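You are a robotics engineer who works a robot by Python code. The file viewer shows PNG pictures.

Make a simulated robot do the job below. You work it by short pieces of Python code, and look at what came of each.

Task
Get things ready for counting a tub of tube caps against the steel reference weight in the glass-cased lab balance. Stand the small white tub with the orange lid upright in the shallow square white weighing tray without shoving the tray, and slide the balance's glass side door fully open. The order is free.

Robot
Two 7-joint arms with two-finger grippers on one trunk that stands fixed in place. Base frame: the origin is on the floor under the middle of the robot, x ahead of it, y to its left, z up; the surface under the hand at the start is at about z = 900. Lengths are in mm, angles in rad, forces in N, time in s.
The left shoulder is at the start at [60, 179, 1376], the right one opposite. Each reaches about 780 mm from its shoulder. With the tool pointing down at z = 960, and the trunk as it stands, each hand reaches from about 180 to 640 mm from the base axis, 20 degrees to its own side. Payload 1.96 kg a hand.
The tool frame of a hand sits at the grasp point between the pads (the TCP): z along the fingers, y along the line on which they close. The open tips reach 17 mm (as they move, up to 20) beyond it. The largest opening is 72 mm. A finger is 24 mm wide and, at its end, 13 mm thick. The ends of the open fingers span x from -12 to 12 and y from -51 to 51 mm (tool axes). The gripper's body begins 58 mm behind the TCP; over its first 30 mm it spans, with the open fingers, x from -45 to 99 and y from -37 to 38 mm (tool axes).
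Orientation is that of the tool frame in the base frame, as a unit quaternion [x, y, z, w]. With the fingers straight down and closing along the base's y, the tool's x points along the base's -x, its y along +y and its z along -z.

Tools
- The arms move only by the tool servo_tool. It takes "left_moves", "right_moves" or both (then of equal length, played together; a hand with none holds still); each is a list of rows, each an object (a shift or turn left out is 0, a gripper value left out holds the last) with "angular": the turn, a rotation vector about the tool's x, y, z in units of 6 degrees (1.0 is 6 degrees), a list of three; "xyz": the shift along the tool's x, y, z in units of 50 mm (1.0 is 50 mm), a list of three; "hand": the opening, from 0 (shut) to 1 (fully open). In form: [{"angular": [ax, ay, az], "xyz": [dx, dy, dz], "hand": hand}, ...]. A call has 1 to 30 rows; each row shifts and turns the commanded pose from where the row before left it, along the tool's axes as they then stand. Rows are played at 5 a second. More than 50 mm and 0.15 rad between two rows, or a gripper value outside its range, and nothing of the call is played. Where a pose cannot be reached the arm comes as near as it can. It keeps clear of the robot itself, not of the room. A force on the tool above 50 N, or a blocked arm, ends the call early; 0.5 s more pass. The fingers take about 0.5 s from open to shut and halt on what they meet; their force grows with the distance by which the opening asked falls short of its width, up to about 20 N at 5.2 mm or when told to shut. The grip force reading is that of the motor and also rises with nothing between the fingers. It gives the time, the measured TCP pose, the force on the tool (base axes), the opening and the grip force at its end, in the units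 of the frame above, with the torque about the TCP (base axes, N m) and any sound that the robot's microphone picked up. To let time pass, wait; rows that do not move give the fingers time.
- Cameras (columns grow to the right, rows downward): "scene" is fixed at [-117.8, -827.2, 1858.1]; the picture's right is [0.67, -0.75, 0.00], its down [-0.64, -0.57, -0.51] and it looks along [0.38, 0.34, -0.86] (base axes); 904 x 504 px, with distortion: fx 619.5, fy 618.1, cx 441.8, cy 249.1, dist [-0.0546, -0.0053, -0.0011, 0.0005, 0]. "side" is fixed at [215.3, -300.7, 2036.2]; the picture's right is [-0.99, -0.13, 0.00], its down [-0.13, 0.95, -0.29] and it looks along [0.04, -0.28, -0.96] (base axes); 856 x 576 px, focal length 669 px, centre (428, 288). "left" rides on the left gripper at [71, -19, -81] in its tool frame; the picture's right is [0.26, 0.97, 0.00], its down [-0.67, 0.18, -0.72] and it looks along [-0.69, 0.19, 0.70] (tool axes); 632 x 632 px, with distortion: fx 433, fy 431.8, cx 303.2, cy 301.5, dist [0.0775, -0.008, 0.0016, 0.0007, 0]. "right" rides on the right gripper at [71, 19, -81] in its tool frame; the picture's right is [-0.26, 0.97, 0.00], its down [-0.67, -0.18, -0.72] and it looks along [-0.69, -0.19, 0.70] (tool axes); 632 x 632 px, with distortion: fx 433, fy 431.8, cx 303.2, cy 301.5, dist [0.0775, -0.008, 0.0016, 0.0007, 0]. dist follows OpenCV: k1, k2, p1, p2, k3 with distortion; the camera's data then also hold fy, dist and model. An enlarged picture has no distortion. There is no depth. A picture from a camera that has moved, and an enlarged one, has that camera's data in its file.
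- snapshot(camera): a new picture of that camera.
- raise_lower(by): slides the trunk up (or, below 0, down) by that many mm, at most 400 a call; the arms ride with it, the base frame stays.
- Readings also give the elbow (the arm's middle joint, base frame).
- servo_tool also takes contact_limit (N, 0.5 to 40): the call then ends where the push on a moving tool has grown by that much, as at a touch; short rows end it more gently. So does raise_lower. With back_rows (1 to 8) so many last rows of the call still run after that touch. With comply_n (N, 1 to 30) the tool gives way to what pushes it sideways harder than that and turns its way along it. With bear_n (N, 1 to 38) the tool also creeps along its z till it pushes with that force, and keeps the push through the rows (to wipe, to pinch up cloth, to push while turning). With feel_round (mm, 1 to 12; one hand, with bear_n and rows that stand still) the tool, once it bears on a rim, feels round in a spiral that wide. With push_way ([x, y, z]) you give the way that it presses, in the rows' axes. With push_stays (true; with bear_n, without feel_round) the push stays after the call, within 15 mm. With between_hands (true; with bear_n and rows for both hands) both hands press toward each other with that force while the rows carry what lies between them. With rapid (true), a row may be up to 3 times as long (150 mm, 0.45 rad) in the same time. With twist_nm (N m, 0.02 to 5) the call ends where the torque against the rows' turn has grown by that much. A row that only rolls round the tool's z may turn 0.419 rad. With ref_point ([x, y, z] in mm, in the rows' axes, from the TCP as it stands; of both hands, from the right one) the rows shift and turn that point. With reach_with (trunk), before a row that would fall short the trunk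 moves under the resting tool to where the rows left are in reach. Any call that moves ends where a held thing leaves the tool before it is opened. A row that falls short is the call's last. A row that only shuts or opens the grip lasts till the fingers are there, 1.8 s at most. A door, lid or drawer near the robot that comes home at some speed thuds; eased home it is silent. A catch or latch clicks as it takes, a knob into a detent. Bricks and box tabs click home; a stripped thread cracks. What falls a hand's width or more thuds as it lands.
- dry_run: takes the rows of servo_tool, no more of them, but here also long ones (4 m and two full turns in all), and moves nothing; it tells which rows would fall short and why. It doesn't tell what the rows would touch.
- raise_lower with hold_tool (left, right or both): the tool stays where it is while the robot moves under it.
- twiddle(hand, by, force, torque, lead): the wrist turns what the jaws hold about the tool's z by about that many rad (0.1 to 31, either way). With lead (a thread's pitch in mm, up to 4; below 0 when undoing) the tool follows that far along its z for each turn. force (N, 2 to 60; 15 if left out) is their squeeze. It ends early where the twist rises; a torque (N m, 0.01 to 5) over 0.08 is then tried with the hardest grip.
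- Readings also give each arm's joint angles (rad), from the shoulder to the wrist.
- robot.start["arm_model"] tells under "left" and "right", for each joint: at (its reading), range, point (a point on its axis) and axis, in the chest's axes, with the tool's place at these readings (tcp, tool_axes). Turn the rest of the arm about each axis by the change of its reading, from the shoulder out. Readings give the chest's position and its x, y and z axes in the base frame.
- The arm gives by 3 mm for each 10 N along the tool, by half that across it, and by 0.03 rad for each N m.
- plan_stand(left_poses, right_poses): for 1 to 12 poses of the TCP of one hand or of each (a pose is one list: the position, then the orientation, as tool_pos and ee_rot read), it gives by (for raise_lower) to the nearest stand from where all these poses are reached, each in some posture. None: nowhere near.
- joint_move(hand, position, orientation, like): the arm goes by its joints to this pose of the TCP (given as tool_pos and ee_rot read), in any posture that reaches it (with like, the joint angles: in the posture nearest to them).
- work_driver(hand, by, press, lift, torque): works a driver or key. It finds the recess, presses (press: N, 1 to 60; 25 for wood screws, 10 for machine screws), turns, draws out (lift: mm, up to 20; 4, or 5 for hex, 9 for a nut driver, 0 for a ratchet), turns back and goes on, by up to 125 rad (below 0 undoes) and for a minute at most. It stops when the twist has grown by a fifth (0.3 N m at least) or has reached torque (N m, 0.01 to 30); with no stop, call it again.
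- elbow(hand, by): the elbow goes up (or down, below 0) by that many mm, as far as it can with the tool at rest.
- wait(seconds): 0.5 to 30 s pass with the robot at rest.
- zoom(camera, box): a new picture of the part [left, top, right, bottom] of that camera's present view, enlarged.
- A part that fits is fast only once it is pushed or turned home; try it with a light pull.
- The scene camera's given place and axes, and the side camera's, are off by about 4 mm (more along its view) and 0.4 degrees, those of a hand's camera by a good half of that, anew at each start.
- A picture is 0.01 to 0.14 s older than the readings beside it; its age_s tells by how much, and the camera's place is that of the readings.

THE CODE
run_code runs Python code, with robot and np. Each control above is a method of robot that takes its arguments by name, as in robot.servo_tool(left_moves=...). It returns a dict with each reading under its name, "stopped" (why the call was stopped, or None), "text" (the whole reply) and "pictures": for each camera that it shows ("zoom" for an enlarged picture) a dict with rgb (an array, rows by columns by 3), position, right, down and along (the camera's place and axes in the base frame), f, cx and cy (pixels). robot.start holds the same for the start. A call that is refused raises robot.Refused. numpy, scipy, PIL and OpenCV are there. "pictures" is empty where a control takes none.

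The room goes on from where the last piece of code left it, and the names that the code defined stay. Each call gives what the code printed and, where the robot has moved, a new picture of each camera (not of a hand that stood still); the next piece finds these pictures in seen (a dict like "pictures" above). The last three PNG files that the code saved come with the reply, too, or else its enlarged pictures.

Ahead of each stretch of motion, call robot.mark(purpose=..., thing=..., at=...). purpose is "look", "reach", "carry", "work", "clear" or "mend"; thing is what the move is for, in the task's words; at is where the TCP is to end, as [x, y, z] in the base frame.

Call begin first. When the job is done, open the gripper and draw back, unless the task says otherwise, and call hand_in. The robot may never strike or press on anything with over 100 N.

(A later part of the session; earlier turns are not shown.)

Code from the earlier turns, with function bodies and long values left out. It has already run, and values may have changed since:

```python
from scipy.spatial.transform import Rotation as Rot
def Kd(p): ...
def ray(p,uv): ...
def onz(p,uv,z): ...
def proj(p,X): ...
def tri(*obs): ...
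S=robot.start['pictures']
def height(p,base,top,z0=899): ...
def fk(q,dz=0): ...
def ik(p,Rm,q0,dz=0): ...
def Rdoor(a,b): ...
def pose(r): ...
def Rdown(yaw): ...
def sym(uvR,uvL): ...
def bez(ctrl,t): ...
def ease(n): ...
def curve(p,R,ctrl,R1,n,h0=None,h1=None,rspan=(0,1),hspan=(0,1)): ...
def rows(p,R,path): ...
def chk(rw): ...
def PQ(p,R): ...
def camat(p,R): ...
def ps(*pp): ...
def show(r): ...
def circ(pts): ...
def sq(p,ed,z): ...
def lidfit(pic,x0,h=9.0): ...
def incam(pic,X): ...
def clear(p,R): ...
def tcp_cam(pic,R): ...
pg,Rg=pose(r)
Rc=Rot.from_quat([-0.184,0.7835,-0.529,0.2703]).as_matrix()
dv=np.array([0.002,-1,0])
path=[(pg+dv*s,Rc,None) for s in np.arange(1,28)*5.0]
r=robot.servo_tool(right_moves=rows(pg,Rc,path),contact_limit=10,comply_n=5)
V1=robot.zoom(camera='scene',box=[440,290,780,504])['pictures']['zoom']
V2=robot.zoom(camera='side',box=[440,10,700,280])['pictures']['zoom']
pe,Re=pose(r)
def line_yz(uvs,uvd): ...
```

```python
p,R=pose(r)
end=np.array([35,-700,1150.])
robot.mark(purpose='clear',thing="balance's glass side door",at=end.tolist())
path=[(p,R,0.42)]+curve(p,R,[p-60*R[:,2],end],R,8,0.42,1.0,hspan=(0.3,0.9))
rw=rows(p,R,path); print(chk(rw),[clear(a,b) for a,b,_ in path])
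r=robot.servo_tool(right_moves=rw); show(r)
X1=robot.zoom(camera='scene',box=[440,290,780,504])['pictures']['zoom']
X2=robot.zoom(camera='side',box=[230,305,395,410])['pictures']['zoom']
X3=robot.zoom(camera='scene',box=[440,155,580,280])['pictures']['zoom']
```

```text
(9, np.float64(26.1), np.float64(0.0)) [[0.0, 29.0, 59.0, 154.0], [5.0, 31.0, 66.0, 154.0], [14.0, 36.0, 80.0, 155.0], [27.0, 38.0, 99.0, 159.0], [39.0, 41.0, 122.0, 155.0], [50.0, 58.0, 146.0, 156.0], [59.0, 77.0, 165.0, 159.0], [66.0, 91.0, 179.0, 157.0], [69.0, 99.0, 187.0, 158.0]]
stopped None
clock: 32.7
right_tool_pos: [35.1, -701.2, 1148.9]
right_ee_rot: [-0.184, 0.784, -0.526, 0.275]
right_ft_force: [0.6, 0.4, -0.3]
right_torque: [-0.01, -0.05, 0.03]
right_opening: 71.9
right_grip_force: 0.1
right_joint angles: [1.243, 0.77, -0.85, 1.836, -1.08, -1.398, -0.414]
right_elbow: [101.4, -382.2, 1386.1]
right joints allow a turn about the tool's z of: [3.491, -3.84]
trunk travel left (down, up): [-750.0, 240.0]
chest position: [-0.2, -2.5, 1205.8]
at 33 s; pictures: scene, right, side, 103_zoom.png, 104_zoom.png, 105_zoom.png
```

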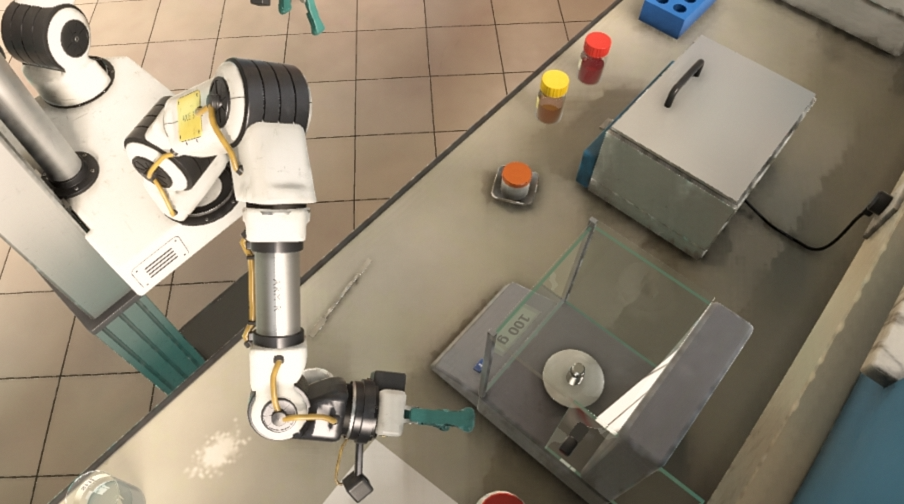

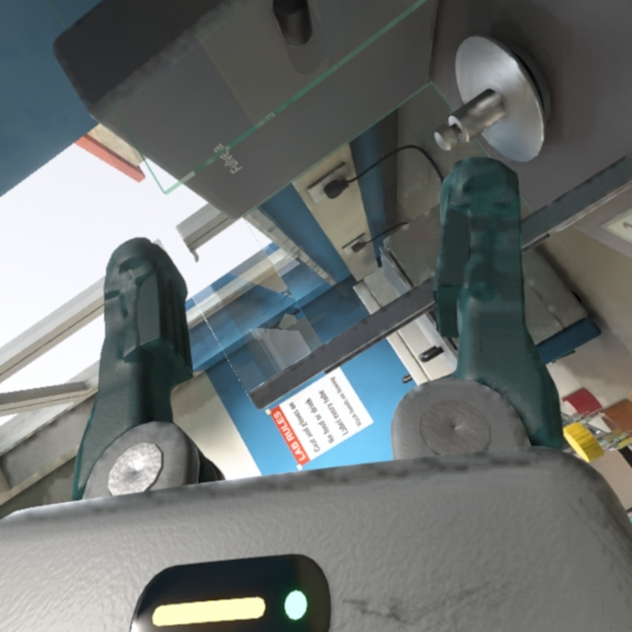

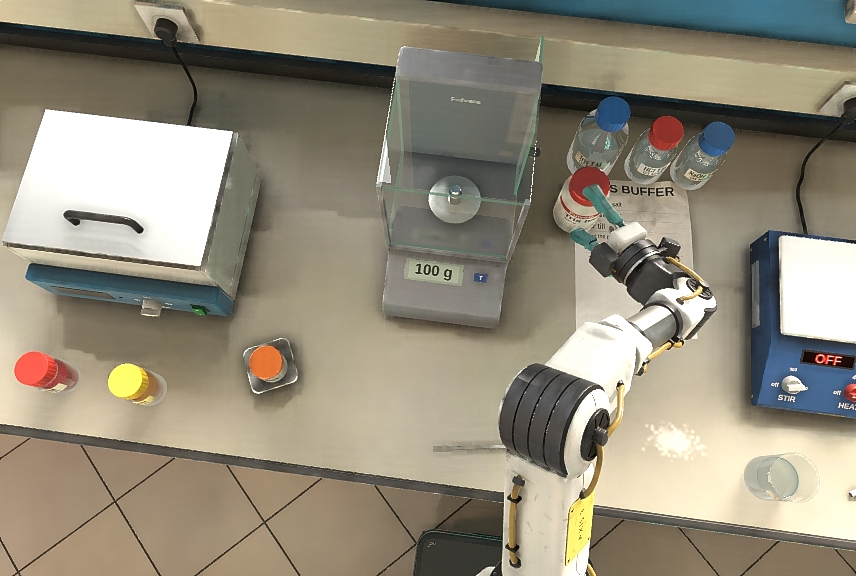

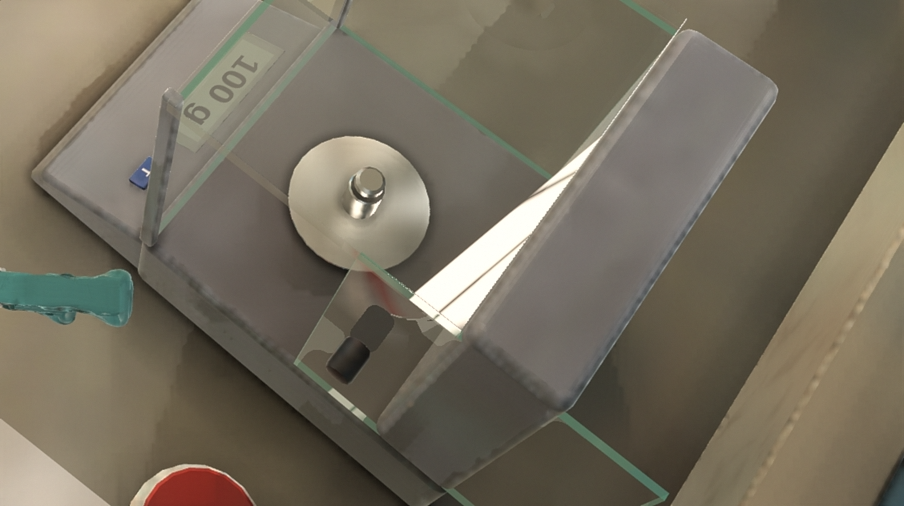

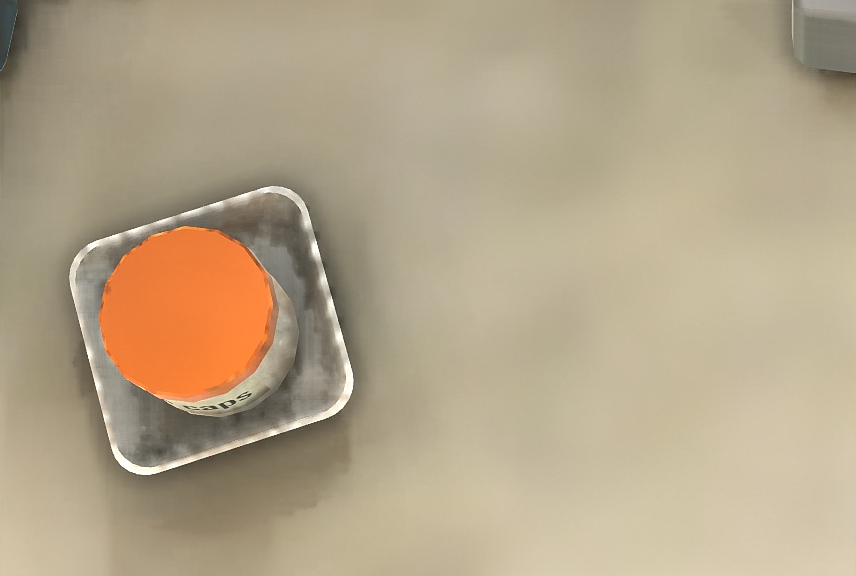

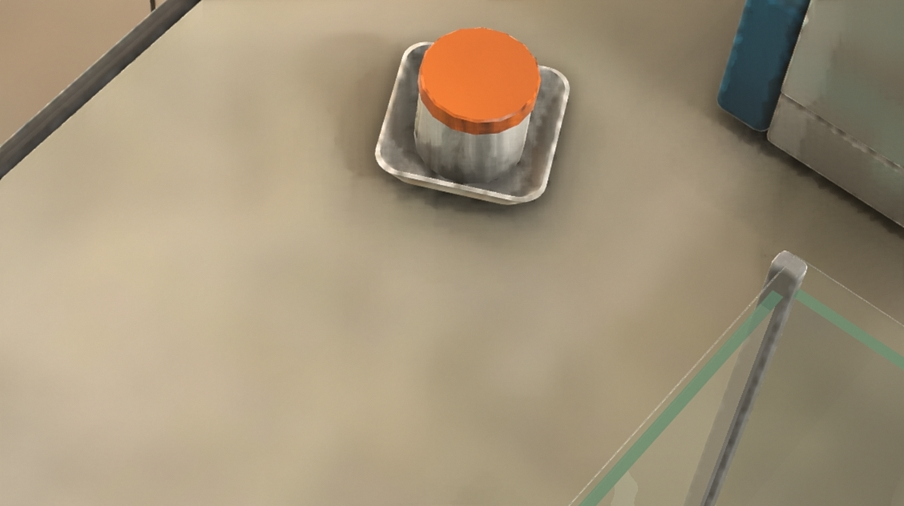

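Request:
hand_in()

```text
Handed in.
```

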